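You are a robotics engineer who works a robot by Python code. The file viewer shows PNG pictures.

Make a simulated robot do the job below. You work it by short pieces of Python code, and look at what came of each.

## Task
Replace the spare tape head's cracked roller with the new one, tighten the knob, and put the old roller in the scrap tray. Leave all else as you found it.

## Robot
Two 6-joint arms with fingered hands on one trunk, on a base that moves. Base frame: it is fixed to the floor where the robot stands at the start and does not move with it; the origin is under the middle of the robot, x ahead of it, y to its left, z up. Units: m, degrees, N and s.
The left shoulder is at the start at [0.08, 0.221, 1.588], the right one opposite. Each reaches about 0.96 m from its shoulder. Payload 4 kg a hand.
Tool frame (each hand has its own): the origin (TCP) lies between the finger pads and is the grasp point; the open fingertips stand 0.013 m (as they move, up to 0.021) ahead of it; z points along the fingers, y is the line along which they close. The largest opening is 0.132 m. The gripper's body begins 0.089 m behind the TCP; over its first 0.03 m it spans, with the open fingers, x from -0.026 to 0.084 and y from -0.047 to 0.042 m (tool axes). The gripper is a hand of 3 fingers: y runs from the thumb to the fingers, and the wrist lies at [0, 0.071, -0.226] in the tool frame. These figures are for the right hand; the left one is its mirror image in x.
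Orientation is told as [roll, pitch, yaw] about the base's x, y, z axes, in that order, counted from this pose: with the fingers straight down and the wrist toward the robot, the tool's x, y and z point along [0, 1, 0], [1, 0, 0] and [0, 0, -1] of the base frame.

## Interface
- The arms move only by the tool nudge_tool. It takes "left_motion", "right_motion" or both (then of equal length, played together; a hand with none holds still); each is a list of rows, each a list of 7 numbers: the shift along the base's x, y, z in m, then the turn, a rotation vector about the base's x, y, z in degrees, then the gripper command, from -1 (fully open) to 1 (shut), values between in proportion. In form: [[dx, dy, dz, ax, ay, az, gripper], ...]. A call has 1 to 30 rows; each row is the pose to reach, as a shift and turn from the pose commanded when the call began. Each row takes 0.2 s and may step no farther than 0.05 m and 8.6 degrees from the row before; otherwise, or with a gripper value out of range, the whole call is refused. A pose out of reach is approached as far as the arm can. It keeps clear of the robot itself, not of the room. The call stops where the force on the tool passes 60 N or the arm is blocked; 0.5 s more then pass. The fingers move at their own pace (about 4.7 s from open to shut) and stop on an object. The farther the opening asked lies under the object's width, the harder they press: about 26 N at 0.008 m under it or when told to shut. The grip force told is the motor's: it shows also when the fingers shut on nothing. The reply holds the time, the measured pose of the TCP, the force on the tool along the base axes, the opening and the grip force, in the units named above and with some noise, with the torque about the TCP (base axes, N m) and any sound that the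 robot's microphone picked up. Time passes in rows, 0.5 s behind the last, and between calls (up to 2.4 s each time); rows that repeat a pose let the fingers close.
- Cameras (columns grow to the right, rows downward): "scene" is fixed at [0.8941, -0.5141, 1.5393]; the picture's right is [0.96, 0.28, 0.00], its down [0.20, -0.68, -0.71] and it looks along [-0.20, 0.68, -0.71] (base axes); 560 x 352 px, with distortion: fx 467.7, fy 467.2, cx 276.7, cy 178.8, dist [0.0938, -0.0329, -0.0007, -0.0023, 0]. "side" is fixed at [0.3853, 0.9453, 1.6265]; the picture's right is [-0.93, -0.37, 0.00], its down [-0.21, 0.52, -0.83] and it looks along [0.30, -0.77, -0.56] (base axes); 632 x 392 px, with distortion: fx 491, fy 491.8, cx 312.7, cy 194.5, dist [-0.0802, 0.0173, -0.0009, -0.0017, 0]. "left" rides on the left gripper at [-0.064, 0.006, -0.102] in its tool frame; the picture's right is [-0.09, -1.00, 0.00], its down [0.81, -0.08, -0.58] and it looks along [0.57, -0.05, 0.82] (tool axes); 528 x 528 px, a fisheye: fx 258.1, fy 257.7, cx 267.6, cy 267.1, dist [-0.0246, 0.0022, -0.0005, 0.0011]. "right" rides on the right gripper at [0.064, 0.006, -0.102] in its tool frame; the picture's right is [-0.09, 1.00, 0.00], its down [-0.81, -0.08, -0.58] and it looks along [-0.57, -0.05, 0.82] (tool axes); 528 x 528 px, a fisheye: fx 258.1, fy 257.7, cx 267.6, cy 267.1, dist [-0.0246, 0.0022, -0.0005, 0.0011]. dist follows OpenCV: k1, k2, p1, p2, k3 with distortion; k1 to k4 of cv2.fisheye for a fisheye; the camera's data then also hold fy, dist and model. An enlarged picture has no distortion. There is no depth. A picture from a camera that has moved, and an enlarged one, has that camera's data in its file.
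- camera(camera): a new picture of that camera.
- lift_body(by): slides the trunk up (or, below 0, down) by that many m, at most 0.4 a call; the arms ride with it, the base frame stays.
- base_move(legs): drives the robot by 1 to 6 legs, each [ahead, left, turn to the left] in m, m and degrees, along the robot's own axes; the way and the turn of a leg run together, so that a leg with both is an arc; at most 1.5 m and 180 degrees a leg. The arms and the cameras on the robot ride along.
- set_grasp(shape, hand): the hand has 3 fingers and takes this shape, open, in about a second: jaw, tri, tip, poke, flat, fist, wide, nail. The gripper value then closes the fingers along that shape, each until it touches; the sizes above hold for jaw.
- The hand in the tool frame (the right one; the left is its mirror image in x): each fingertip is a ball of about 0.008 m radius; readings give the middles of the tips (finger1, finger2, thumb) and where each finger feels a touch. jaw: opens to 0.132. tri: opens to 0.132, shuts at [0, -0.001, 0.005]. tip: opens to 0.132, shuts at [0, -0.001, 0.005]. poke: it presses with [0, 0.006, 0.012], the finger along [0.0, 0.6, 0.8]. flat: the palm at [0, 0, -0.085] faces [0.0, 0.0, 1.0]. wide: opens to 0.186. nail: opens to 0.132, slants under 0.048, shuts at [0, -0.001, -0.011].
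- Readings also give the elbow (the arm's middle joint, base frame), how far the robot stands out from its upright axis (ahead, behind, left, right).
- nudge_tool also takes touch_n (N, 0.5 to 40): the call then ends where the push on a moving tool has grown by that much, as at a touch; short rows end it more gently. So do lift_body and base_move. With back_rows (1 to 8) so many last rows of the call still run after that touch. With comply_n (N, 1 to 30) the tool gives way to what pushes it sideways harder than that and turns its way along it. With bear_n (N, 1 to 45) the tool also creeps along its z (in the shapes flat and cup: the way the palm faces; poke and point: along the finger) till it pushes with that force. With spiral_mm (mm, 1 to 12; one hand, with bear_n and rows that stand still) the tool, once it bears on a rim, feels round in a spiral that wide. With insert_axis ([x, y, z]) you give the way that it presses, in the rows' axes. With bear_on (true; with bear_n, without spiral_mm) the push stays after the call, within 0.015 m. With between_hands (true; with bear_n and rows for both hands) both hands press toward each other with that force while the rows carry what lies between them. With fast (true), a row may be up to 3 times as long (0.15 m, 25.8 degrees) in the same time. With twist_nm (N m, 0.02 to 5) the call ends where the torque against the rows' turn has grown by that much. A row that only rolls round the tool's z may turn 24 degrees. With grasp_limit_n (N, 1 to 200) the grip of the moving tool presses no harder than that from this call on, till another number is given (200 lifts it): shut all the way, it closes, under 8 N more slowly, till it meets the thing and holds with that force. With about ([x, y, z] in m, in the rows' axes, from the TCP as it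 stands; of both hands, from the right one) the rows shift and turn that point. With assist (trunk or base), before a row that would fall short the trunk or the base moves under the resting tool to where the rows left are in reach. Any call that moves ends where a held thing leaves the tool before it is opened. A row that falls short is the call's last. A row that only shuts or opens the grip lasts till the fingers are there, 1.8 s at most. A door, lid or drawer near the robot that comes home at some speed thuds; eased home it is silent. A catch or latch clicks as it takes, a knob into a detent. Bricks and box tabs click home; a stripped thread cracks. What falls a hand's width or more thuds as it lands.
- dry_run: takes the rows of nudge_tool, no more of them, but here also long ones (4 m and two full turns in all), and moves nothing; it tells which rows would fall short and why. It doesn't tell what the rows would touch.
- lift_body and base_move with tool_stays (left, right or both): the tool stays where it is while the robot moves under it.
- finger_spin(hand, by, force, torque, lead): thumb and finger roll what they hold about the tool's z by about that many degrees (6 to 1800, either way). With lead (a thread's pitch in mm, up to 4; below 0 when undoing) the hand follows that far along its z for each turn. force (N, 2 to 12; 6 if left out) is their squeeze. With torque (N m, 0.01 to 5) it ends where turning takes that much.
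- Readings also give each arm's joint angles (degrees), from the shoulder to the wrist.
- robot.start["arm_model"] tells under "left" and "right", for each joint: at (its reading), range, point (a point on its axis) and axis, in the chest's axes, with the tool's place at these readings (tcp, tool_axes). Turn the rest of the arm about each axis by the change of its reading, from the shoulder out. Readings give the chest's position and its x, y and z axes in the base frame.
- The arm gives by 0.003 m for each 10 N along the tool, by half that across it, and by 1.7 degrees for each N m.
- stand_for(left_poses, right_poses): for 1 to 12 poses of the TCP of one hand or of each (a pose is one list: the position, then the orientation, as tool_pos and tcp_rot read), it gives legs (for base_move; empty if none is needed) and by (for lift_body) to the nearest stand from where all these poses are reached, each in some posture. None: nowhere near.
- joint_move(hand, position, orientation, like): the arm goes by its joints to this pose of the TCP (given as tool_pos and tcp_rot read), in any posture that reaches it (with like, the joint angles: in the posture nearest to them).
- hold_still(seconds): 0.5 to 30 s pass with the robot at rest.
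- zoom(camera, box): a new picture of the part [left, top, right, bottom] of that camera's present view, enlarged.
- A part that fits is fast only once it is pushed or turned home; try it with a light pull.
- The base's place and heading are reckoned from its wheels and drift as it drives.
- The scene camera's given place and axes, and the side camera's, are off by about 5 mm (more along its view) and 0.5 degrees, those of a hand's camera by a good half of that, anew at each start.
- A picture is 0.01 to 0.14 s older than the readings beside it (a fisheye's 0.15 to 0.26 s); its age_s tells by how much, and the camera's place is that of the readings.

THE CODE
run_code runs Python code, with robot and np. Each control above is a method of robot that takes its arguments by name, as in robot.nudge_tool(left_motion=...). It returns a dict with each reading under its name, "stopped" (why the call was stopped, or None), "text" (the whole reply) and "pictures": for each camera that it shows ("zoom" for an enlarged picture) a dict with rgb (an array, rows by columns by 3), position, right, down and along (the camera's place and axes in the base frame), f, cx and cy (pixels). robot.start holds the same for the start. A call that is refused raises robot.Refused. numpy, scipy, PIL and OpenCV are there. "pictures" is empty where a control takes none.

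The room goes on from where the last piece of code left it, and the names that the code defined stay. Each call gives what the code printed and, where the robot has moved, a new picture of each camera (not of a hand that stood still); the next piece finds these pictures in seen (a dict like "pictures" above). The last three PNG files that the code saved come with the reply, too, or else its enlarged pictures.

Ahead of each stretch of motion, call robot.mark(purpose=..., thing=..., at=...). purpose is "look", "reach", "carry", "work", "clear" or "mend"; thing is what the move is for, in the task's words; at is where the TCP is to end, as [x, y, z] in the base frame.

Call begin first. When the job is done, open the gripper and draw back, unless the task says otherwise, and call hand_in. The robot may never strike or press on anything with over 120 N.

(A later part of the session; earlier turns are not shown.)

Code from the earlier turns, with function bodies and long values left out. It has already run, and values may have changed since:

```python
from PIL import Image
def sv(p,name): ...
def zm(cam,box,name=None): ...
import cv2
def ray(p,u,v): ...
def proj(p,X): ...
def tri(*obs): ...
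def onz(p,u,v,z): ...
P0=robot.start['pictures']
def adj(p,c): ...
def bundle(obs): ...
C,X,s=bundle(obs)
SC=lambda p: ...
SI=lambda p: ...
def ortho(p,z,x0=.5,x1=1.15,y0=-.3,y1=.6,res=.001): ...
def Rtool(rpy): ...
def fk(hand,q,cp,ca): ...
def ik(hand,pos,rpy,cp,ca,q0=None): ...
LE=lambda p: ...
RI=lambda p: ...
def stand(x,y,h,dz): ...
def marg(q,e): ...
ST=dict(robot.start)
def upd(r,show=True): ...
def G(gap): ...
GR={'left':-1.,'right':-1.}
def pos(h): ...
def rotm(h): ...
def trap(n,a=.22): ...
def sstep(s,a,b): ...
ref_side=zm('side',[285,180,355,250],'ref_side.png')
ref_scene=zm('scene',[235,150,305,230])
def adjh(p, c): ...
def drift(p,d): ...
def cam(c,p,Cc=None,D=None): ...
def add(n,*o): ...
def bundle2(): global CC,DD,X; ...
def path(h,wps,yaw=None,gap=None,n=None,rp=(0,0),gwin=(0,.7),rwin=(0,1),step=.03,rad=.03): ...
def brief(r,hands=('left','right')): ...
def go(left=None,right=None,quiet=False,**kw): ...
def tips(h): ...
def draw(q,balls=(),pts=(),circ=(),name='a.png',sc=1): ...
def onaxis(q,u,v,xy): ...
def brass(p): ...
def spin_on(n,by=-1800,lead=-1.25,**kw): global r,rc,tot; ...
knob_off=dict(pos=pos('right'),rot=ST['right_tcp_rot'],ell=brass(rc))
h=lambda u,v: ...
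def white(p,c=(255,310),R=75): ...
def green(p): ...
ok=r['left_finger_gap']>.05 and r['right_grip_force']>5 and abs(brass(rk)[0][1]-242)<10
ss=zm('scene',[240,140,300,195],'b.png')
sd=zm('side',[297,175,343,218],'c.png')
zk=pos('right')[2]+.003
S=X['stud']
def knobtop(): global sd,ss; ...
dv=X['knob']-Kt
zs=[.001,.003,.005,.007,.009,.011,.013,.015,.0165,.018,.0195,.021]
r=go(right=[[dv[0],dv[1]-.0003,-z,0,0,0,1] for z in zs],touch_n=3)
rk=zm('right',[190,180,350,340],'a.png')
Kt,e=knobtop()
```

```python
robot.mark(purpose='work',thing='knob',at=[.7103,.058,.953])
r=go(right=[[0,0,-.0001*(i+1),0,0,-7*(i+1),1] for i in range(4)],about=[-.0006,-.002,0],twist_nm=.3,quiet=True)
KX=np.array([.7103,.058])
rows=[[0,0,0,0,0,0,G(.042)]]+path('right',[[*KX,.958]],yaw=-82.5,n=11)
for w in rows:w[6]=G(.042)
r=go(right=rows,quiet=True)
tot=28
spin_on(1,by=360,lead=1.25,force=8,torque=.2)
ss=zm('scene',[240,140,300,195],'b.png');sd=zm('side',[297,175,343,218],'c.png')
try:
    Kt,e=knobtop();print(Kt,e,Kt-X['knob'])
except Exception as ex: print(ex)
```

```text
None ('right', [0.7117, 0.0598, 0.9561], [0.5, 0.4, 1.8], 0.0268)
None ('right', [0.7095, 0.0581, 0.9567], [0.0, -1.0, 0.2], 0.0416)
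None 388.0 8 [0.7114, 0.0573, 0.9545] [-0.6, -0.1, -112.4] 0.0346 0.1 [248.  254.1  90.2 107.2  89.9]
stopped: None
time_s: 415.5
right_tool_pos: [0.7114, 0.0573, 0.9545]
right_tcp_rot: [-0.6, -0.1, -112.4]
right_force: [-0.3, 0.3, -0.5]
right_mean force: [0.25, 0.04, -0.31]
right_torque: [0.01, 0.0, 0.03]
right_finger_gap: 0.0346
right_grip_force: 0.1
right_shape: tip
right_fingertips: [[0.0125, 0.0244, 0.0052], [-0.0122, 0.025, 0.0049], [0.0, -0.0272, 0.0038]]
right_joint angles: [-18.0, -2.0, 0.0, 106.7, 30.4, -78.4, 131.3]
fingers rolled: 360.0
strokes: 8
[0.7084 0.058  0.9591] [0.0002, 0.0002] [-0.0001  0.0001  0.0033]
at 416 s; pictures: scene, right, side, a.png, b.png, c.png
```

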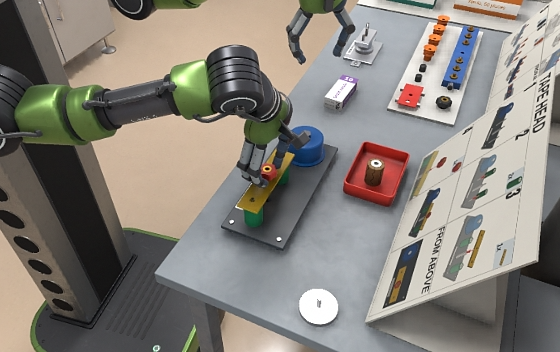

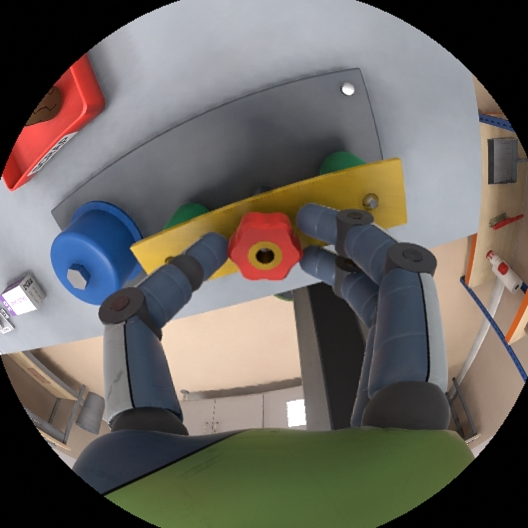

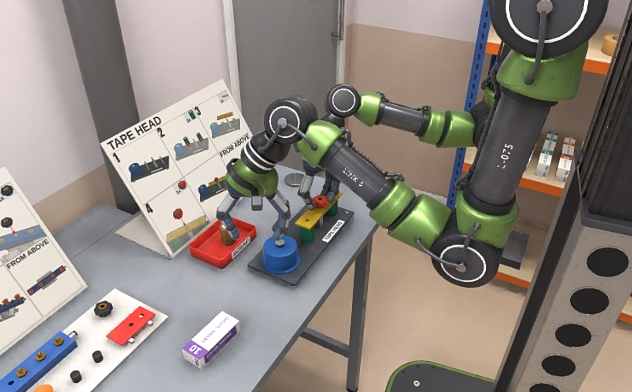

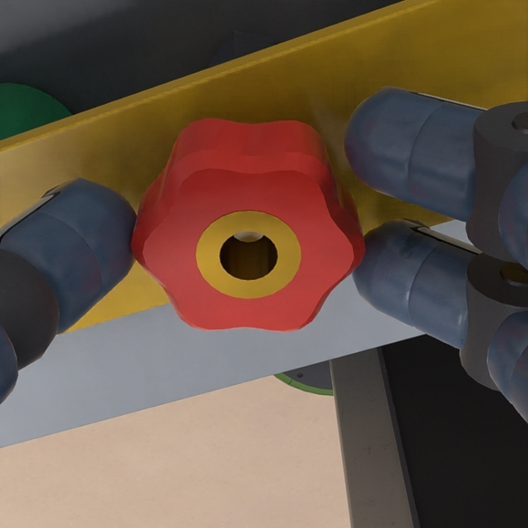

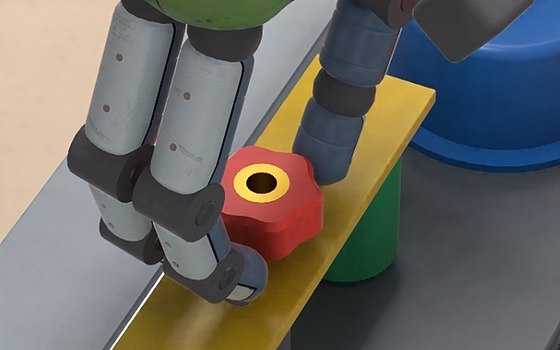

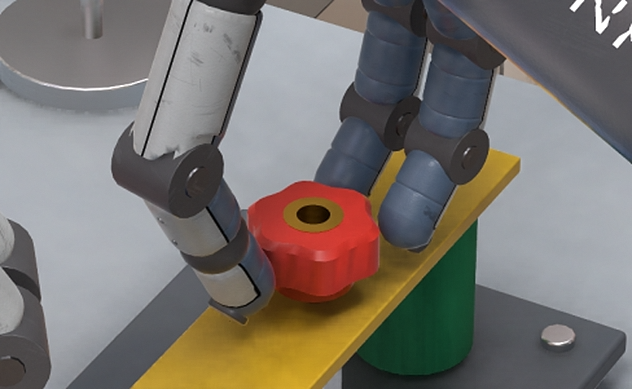

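```python
for k in range(3):
    if pos('right')[2]<.9518: print('low');break
    spin_on(1,by=360,lead=.4,force=8,torque=.2)
    try:
        Kt,e=knobtop();print('KNOB',Kt,e,Kt-X['knob'])
    except Exception as ex: print(ex)
    if r['stopped']: break
```

```text
None 748.0 8 [0.7107, 0.0569, 0.9522] [-1.4, 0.2, -122.0] 0.033 0.1 [252.7 259.3  90.4 108.6  89.7]
stopped: None
time_s: 463.8
right_tool_pos: [0.7107, 0.0569, 0.9522]
right_tcp_rot: [-1.4, 0.2, -122.0]
right_force: [-0.4, 0.1, 0.4]
right_mean force: [0.05, 0.18, -0.58]
right_torque: [-0.02, 0.0, 0.02]
right_finger_gap: 0.033
right_grip_force: 0.1
right_shape: tip
right_fingertips: [[0.0125, 0.0244, 0.0052], [-0.0129, 0.0243, 0.0059], [-0.0006, -0.0264, 0.0042]]
right_joint angles: [-18.9, -3.2, 0.0, 107.4, 26.1, -73.3, 140.7]
fingers rolled: 360.0
strokes: 8
KNOB [0.7084 0.058  0.9579] [0.0002, 0.0002] [-0.0001  0.0001  0.0021]
None ('right', [0.7106, 0.0595, 0.9501], [1.1, 0.7, 0.6], 0.037)
None 1108.0 8 [0.7103, 0.0579, 0.9505] [-0.7, 0.4, -121.5] 0.0348 0.1 [248.4 259.2  91.8 109.5  90.7]
stopped: None
time_s: 511.9
right_tool_pos: [0.7103, 0.0579, 0.9505]
right_tcp_rot: [-0.7, 0.4, -121.5]
right_force: [-0.1, 0.6, -0.7]
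right_mean force: [-0.21, 0.31, -0.64]
right_torque: [-0.01, -0.02, -0.02]
right_finger_gap: 0.0348
right_grip_force: 0.1
right_shape: tip
right_fingertips: [[0.0124, 0.0248, 0.0055], [-0.012, 0.0253, 0.0049], [-0.0001, -0.0263, 0.0038]]
right_joint angles: [-19.1, -3.6, 0.0, 107.5, 26.0, -72.6, 139.8]
fingers rolled: 360.0
strokes: 8
KNOB [0.7084 0.058  0.9567] [0.0002, 0.0002] [-0.0001  0.0001  0.0009]
low
at 512 s; pictures: scene, right, side, a.png, b.png, c.png
```

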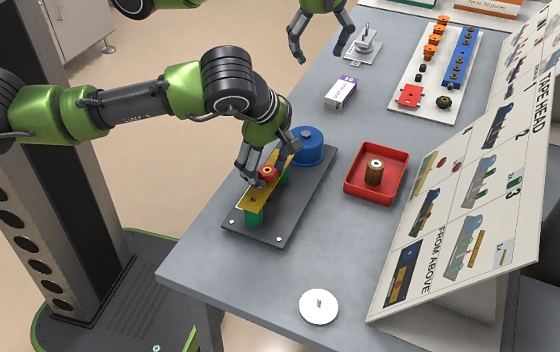

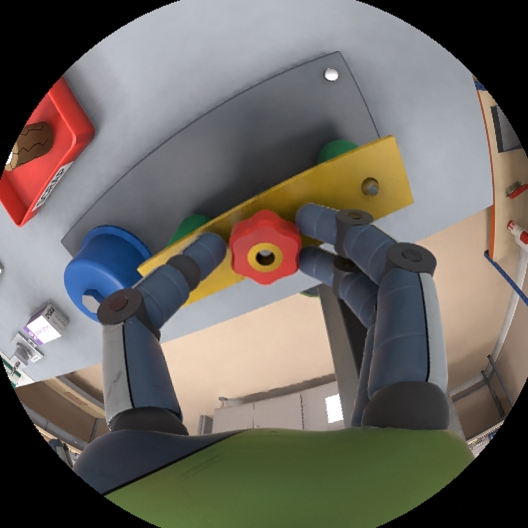

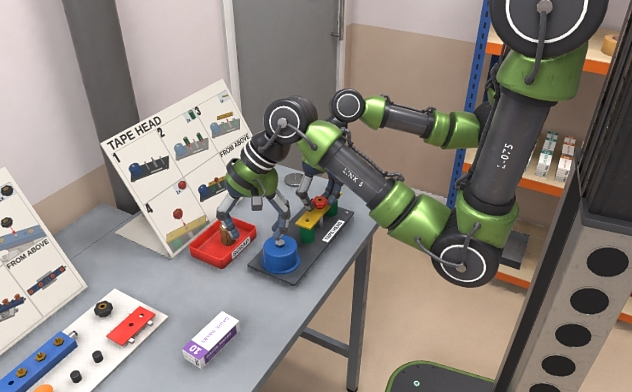

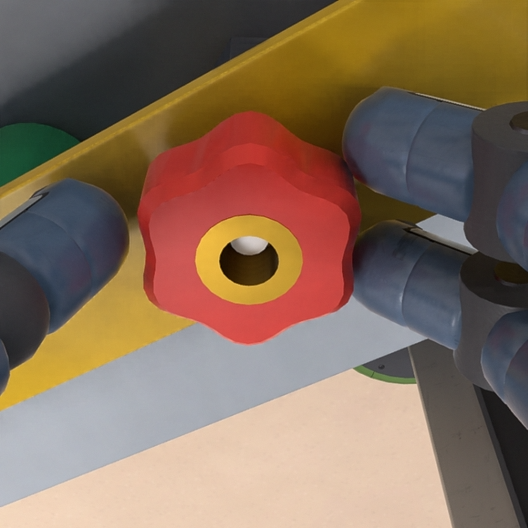

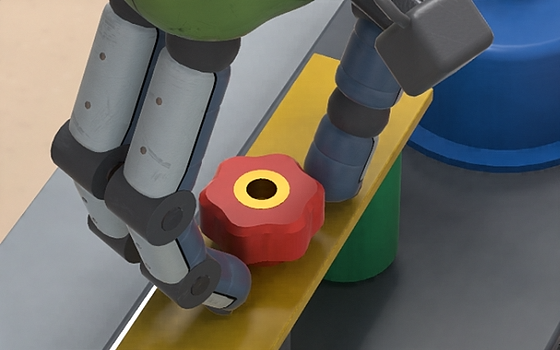

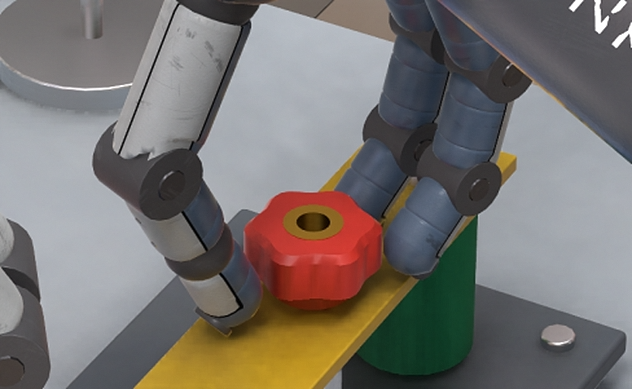

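```python
r=go(right=path('right',[[*KX,.9538]],yaw=ST['right_tcp_rot'][2],gap=.040,n=1),quiet=True)
spin_on(1,by=360,lead=.4,force=10,torque=.25)
try:
    Kt,e=knobtop();print('KNOB',Kt,e,Kt-X['knob'])
except Exception as ex: print(ex)
```

```text
None ('right', [0.7115, 0.0573, 0.9531], [0.3, 0.4, -0.2], 0.0393)
None 1468.0 8 [0.7107, 0.0576, 0.9491] [-0.8, -0.4, -121.6] 0.037 0.1 [249.  253.8  91.8 109.1  88.9]
stopped: None
time_s: 564.3
right_tool_pos: [0.7107, 0.0576, 0.9491]
right_tcp_rot: [-0.8, -0.4, -121.6]
right_force: [-0.1, -0.2, 0.9]
right_mean force: [0.22, -0.76, -0.09]
right_torque: [0.03, 0.02, 0.01]
right_finger_gap: 0.037
right_grip_force: 0.1
right_shape: tip
right_fingertips: [[0.0122, 0.0268, 0.0049], [-0.0115, 0.0283, 0.0063], [0.0009, -0.028, 0.0034]]
right_touch: [-, -, [0.0054, -0.0297, 0.015]]
right_joint angles: [-19.5, -3.2, 0.0, 107.2, 25.2, -73.3, 140.6]
fingers rolled: 360.0
strokes: 8
KNOB [0.7084 0.058  0.9555] [0.0002, 0.0002] [-0.0001  0.0001 -0.0004]
at 564 s; pictures: scene, side, a.png, b.png, c.png
```

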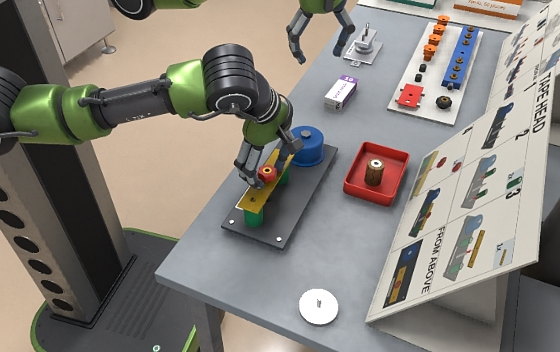

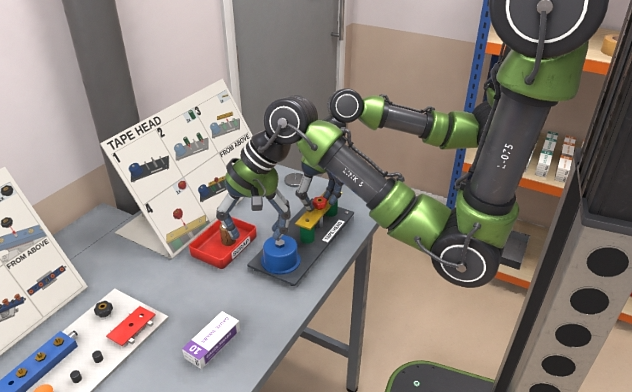

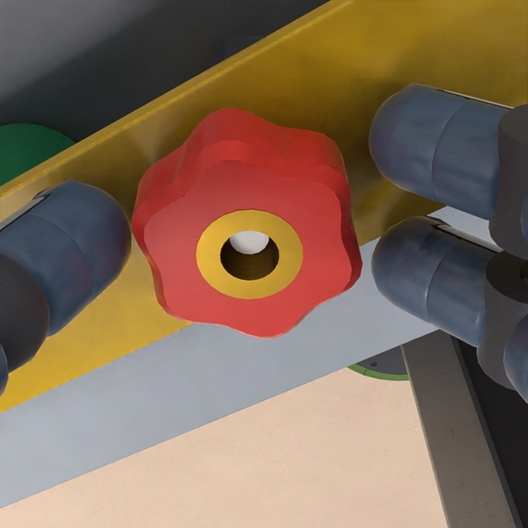

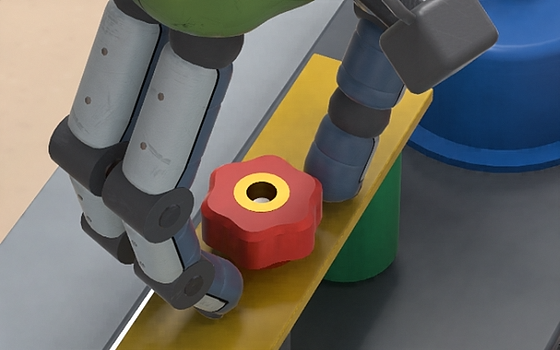

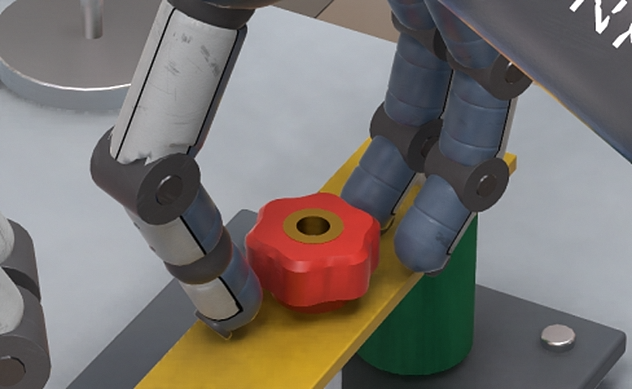

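```python
K0,e=tri((cam('scene',ref_scene),*brass(ref_scene)[0]),(cam('side',ref_side),*brass(ref_side)[0]));print(K0,e,Kt-K0)
def lobes(p,c,Kc):
    q=cam(c,p);hsv=cv2.cvtColor(p['rgb'],cv2.COLOR_RGB2HSV)
    res=.0001;xs=np.arange(.025,-.025,-res);YY,XX=np.meshgrid(xs,xs)
    uv=proj(q,np.c_[XX.ravel()+Kc[0],YY.ravel()+Kc[1],np.full(XX.size,Kc[2])]).astype(np.float32)
    return cv2.remap(p['rgb'],uv[:,0].reshape(XX.shape),uv[:,1].reshape(XX.shape),cv2.INTER_CUBIC)
Image.fromarray(np.hstack([lobes(ref_scene,'scene',K0),lobes(ss,'scene',Kt)])).save('a.png')
```

```text
[0.7084 0.0581 0.9555] [0.0002, 0.0002] [-0.     -0.0001  0.    ]
at 564 s; pictures: a.png
```

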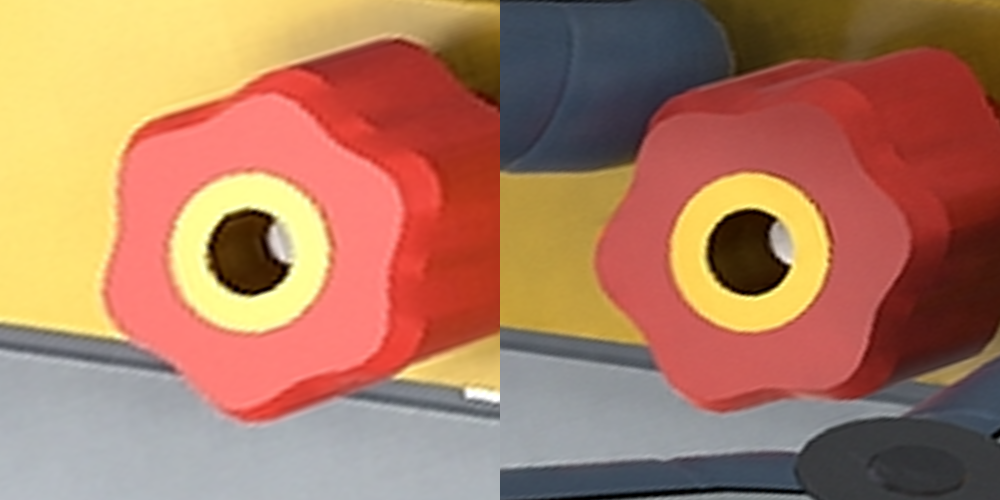

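```python
robot.mark(purpose='work',thing='knob',at=[.7103,.058,.954])
GR['right']=G(.042)
p=pos('right')
rows=path('right',[[*KX,.9545]],yaw=-86,n=8,rwin=(.1,1))
for i,w in enumerate(rows): w[:3]=[v*min(1,(i+1)/2) for v in rows[-1][:3]]
r=go(right=rows,quiet=True)
r=go(right=[[0,0,0,0,0,0,1]]*2,grasp_limit_n=22)
r=go(right=[[0,0,0,0,0,-2.5*(i+1),1] for i in range(20)],twist_nm=.4)
rk=zm('right',[190,180,350,340],'a.png');ss=zm('scene',[240,140,300,195],'b.png');sd=zm('side',[297,175,343,218],'c.png')
```

```text
None ('right', [0.7101, 0.0588, 0.9552], [-0.7, 0.2, -0.1], 0.041)
stopped: None
time_s: 567.8
right_tool_pos: [0.7101, 0.0589, 0.9549]
right_tcp_rot: [0.0, 0.1, -86.2]
right_force: [-0.5, 0.7, -0.1]
right_mean force: [0.02, -0.01, 0.25]
right_torque: [-0.08, 0.02, -0.03]
right_finger_gap: 0.0257
right_grip_force: 15.1
right_shape: tip
right_fingertips: [[0.0119, 0.0213, 0.0048], [-0.0131, 0.0216, 0.0053], [0.0004, -0.02, 0.0035]]
right_touch: [[0.0095, 0.0157, 0.0049], [-0.0084, 0.017, 0.0045], [0.0, -0.0147, 0.0039]]
right_joint angles: [-16.3, 1.9, 0.0, 102.3, 39.0, -93.1, 108.3]
right joints allow a turn about the tool's z of: [60.0, -30.0]
stopped: None
time_s: 572.2
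right_tool_pos: [0.71, 0.0591, 0.9548]
right_tcp_rot: [0.1, 0.2, -135.8]
right_force: [1.6, 2.0, -1.4]
right_torque: [-0.07, 0.05, 0.09]
right_finger_gap: 0.0249
right_grip_force: 22.3
right_shape: tip
right_fingertips: [[0.0117, 0.0194, 0.0058], [-0.0125, 0.0183, 0.0046], [-0.0001, -0.0214, 0.0028]]
right_touch: [[0.0105, 0.015, 0.0044], [-0.0067, 0.0144, 0.0042], [0.0002, -0.0145, 0.0023]]
right_joint angles: [-22.3, -5.2, 0.0, 109.9, 15.1, -67.2, 156.8]
right joints allow a turn about the tool's z of: [10.0, -80.0]
at 572 s; pictures: scene, right, side, a.png, b.png, c.png
```

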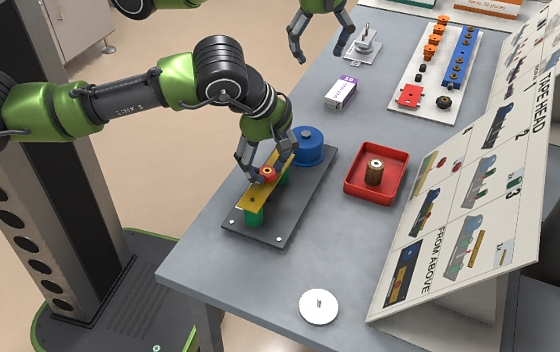

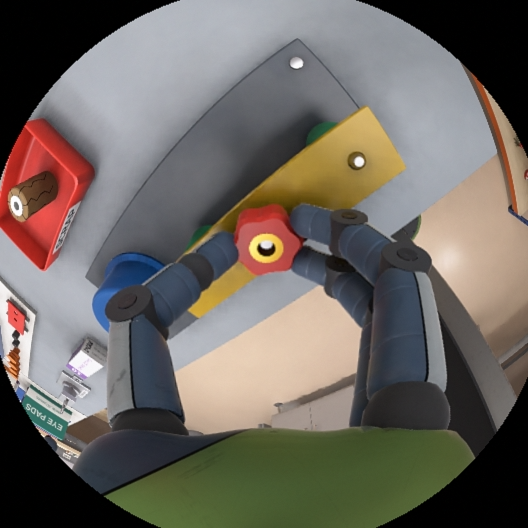

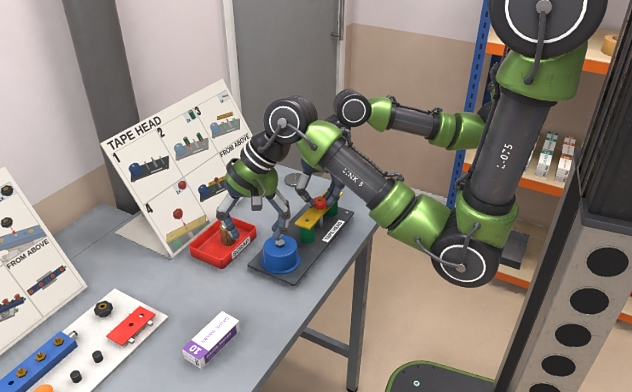

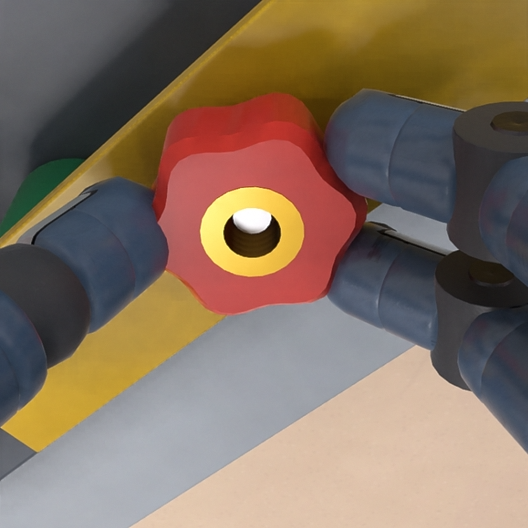

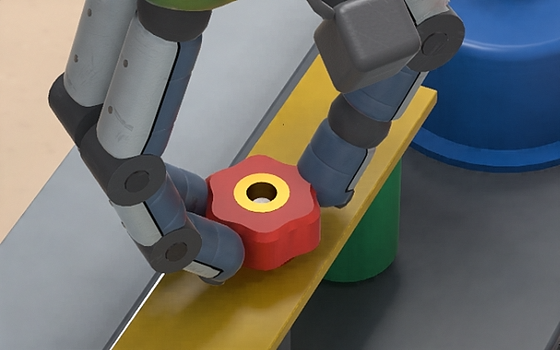

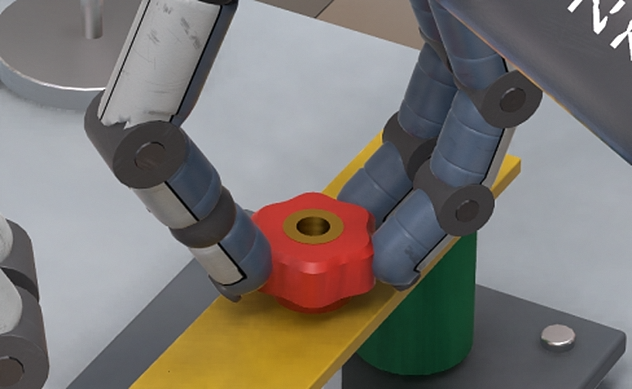

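```python
def regrip(yaw):
    GR['right']=G(.042)
    rows=[[0,0,0,0,0,0,G(.042)]]+path('right',[[.7104,.0587,.9538]],yaw=yaw)
    go(right=rows,quiet=True)
    r=go(right=[[0,0,0,0,0,0,1]]*3,grasp_limit_n=24,quiet=True);print(r['right_torque'],r['right_grip_force'])
regrip(-76)
rk0=zm('right',[190,180,350,340],'d.png')
r=go(right=[[0,0,0,0,0,-2*(i+1),1] for i in range(15)],twist_nm=.4)
rk=zm('right',[190,180,350,340]);Image.fromarray(np.hstack([rk0['rgb'],rk['rgb']])).save('a.png')
ss=zm('scene',[240,140,300,195],'b.png');sd=zm('side',[297,175,343,218],'c.png')
```

```text
None ('right', [0.7111, 0.0571, 0.9564], [0.2, -0.6, 0.5], 0.0419)
None ('right', [0.7098, 0.0585, 0.9542], [-0.3, 0.4, 0.1], 0.026)
[-0.02, 0.05, -0.05] 23.9
stopped: None
time_s: 581.4
right_tool_pos: [0.7087, 0.0593, 0.9542]
right_tcp_rot: [0.2, -0.2, -105.6]
right_force: [-0.9, 2.3, 0.6]
right_torque: [0.01, 0.03, 0.28]
right_finger_gap: 0.0252
right_grip_force: 23.6
right_shape: tip
right_fingertips: [[0.0119, 0.0182, 0.0061], [-0.0122, 0.0183, 0.0052], [0.0, -0.021, 0.0026]]
right_touch: [[0.0101, 0.0135, 0.0049], [-0.0075, 0.0138, 0.0051], [0.0011, -0.0152, 0.0032]]
right_joint angles: [-17.7, -1.6, 0.0, 106.1, 32.9, -81.3, 124.8]
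right joints allow a turn about the tool's z of: [40.0, -50.0]
at 581 s; pictures: scene, right, side, a.png, b.png, c.png
```

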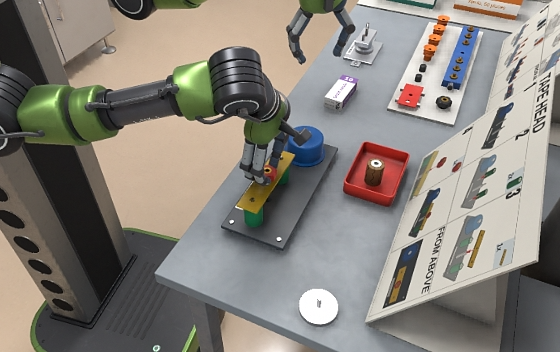

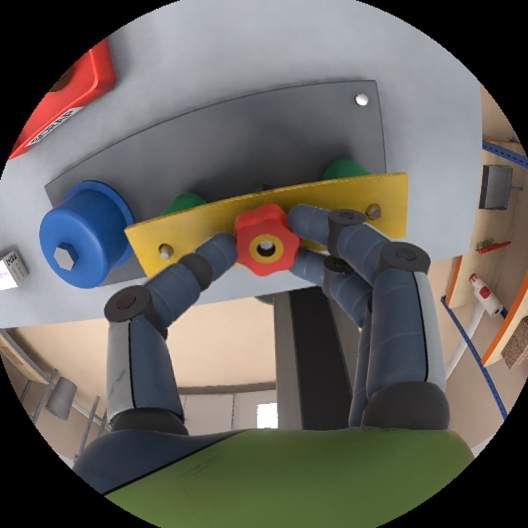

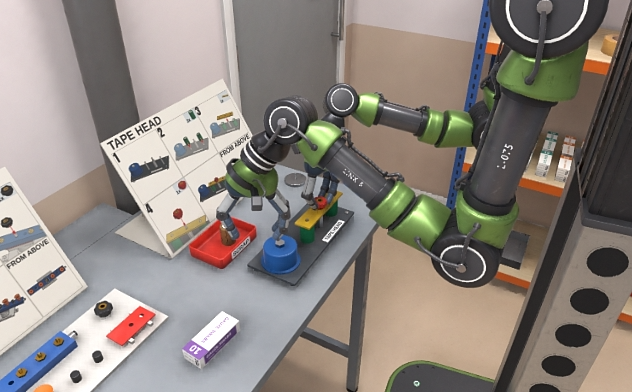

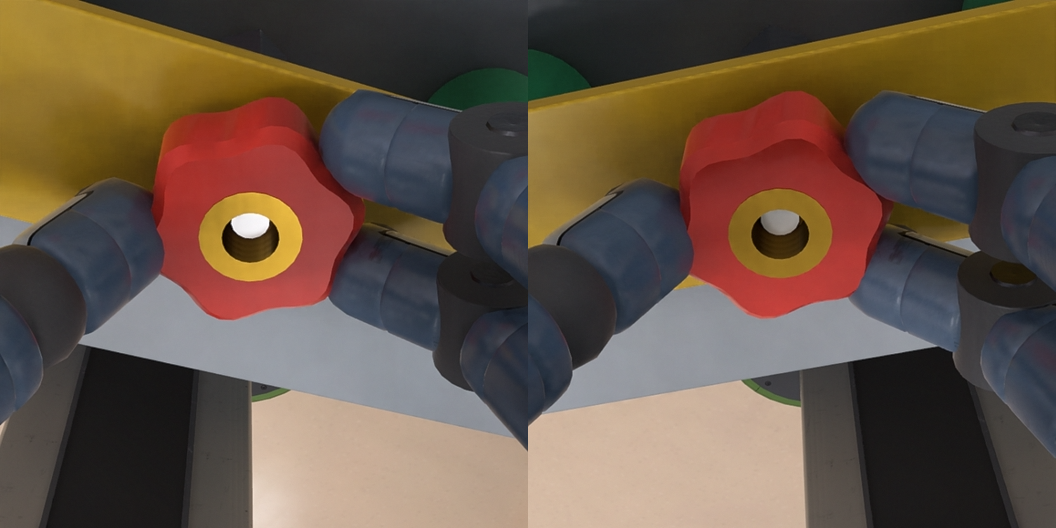

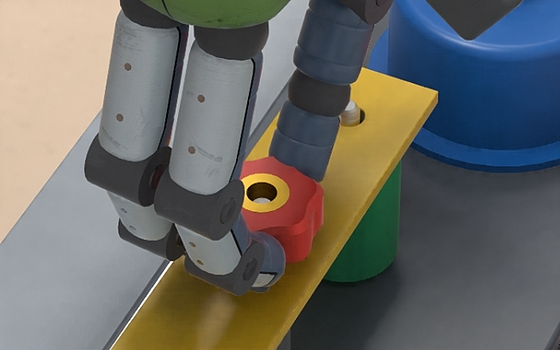

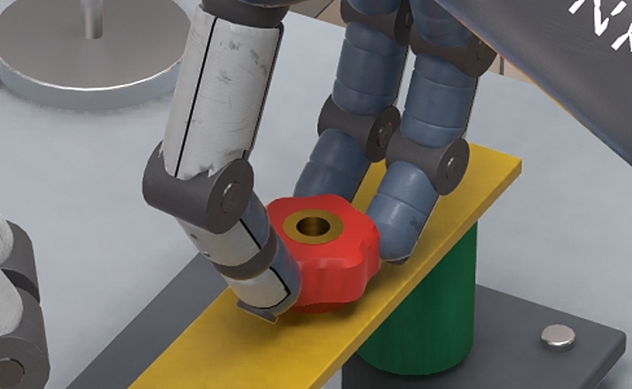

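```python
r=go(right=[[0,0,0,0,0,-2*(i+1),1] for i in range(14)],twist_nm=.16)
rk2=zm('right',[190,180,350,340]);Image.fromarray(np.hstack([rk['rgb'],rk2['rgb']])).save('a.png')
ss=zm('scene',[240,140,300,195],'b.png');sd=zm('side',[297,175,343,218],'c.png')
```

```text
stopped: stopped in row 9 (right hand): the torque grew by the amount asked; the commanded pose is now the measured one
time_s: 584.4
right_tool_pos: [0.7098, 0.0592, 0.9544]
right_tcp_rot: [-0.1, -0.2, -120.9]
right_force: [-2.5, 3.1, 0.8]
right_torque: [-0.03, 0.06, 0.39]
right_finger_gap: 0.0247
right_grip_force: 23.6
right_shape: tip
right_fingertips: [[0.0119, 0.0182, 0.0061], [-0.0121, 0.0171, 0.0053], [0.0, -0.021, 0.0026]]
right_touch: [[0.0097, 0.0139, 0.0054], [-0.0075, 0.0127, 0.0053], [0.0026, -0.0152, 0.0032]]
right_joint angles: [-19.7, -3.4, 0.0, 108.0, 25.3, -73.5, 140.1]
right joints allow a turn about the tool's z of: [20.0, -70.0]
stopped in row 9 (right hand): the torque grew by the amount asked; the commanded pose is now the measured one
at 584 s; pictures: scene, right, side, a.png, b.png, c.png
```

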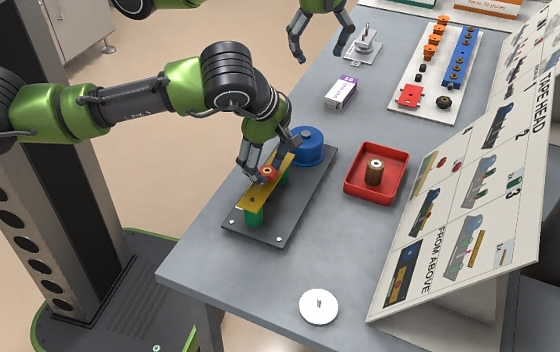

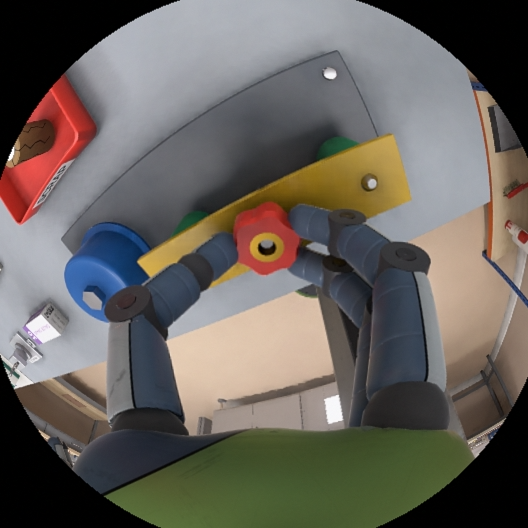

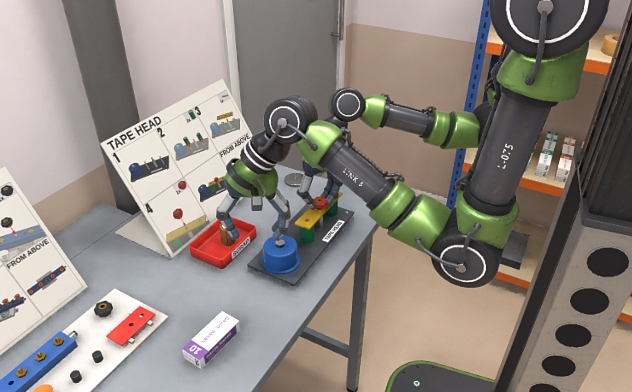

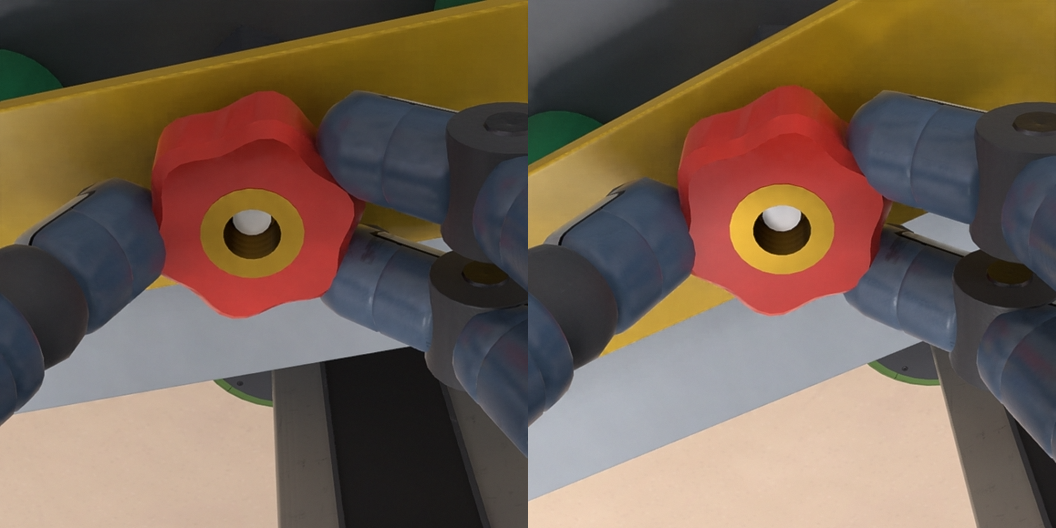

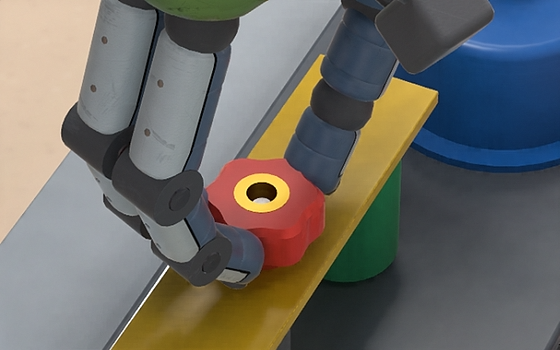

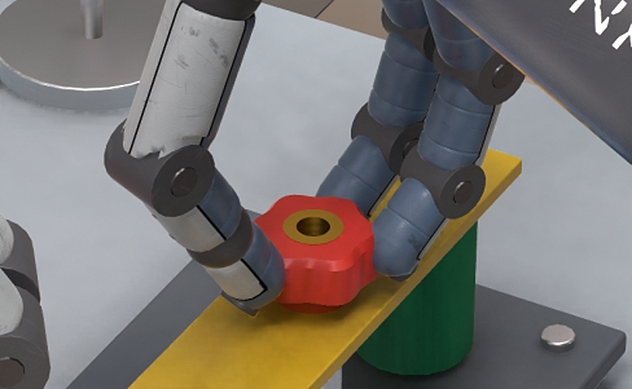

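```python
Kt,e=knobtop();print(Kt-K0)
robot.mark(purpose='clear',thing='knob',at=[.66,-.04,1.08])
r=go(right=[[0,0,0,0,0,0,G(.05)]],quiet=True)
p=pos('right')
r=go(right=path('right',[[p[0],p[1],1.02],[.66,-.04,1.08]],gap=.09,n=11,gwin=(.2,1)))
```

```text
[-0.     -0.0001 -0.0002]
None ('right', [0.71, 0.059, 0.9544], [0.8, 0.6, 0.4], 0.0506)
stopped: None
time_s: 588.7
right_tool_pos: [0.6589, -0.0407, 1.0793]
right_tcp_rot: [0.0, 0.4, -121.5]
right_force: [0.0, 0.7, -1.2]
right_torque: [0.0, 0.02, 0.0]
right_finger_gap: 0.0912
right_grip_force: 0.0
right_shape: tip
right_fingertips: [[0.0117, 0.0527, 0.0053], [-0.0116, 0.0528, 0.0051], [0.0003, -0.0541, 0.0049]]
right_joint angles: [-4.1, -7.5, 0.0, 134.4, 32.2, -99.1, 138.6]
right joints allow a turn about the tool's z of: [30.0, -30.0]
at 589 s; pictures: scene, right, side, b.png, c.png
```

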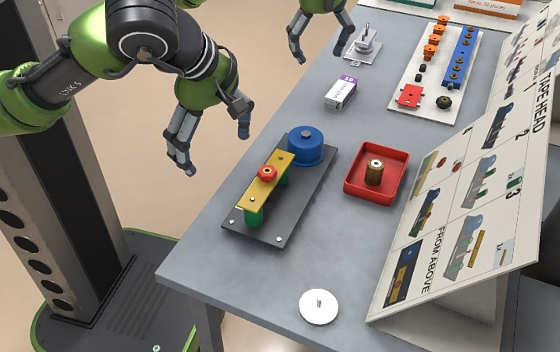

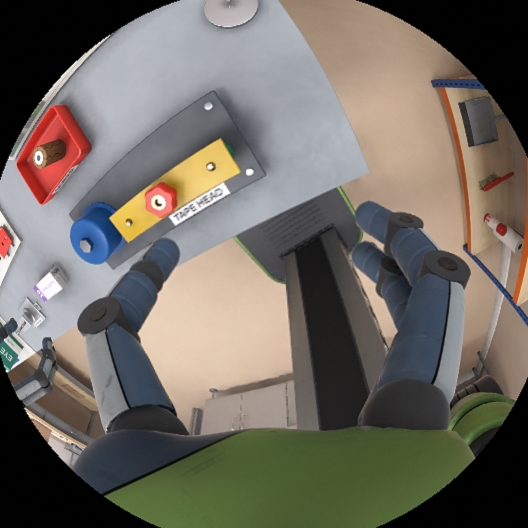

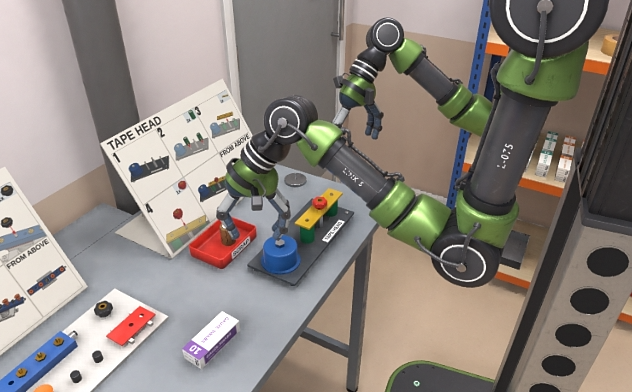

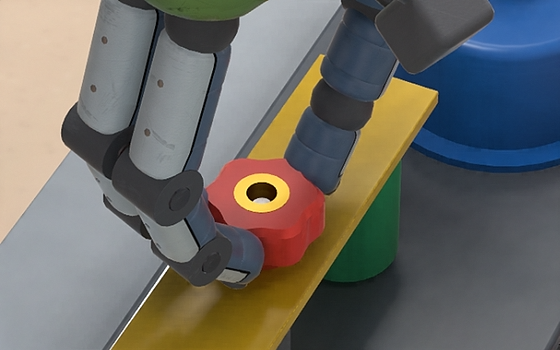

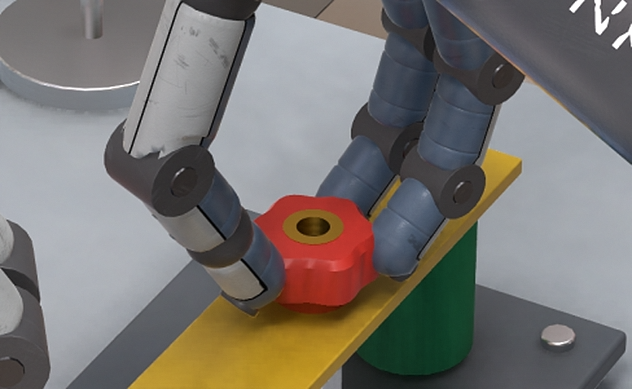

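```python
Kt,e=knobtop();print(Kt-K0)
f1=zm('scene',[235,150,305,230]);f2=zm('side',[285,180,355,250])
Image.fromarray(np.hstack([ref_scene['rgb'],f1['rgb']])).save('a.png')
Image.fromarray(np.hstack([ref_side['rgb'],f2['rgb']])).save('b.png')
Image.fromarray(np.hstack([P0['scene']['rgb'],robot.camera(camera='scene')['pictures']['scene']['rgb']])).save('c.png')
```

```text
[-0.     -0.0001 -0.0001]
at 589 s; pictures: a.png, b.png, c.png
```

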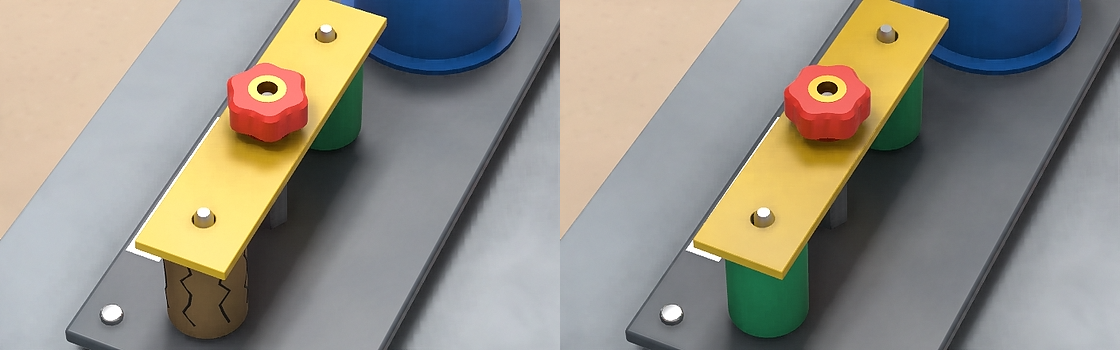

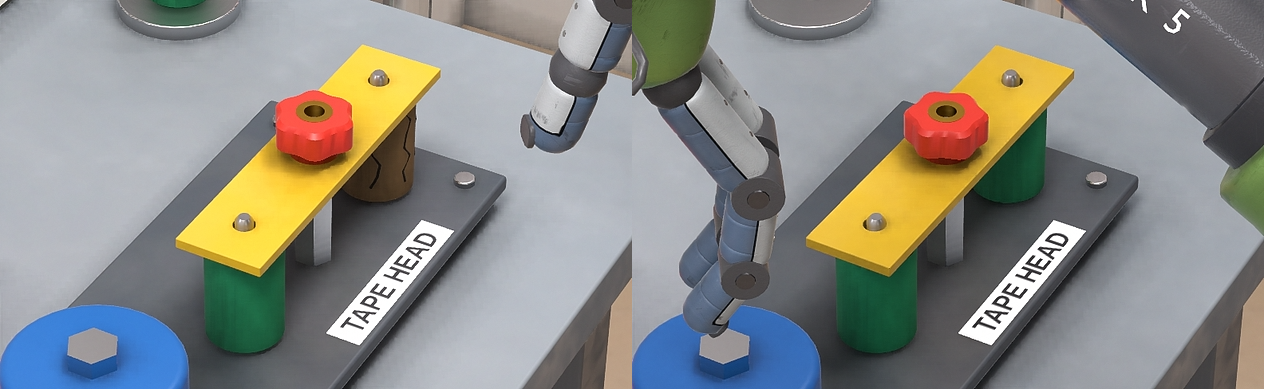

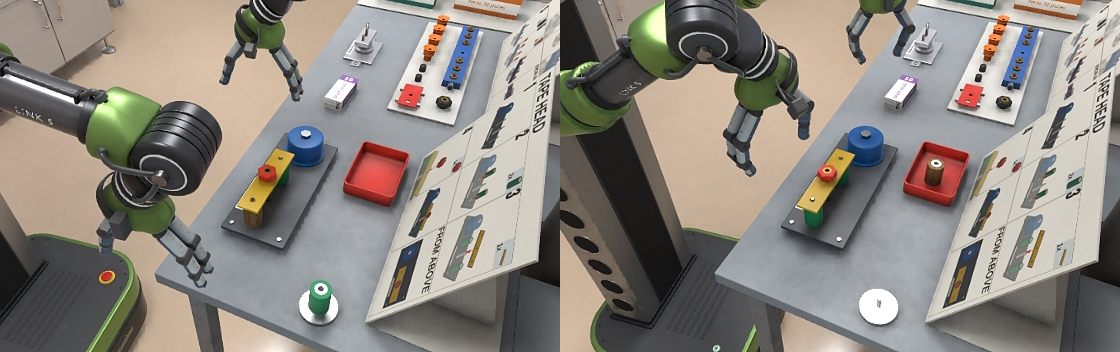

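Request:
hand_in()

```text
Handed in.
```

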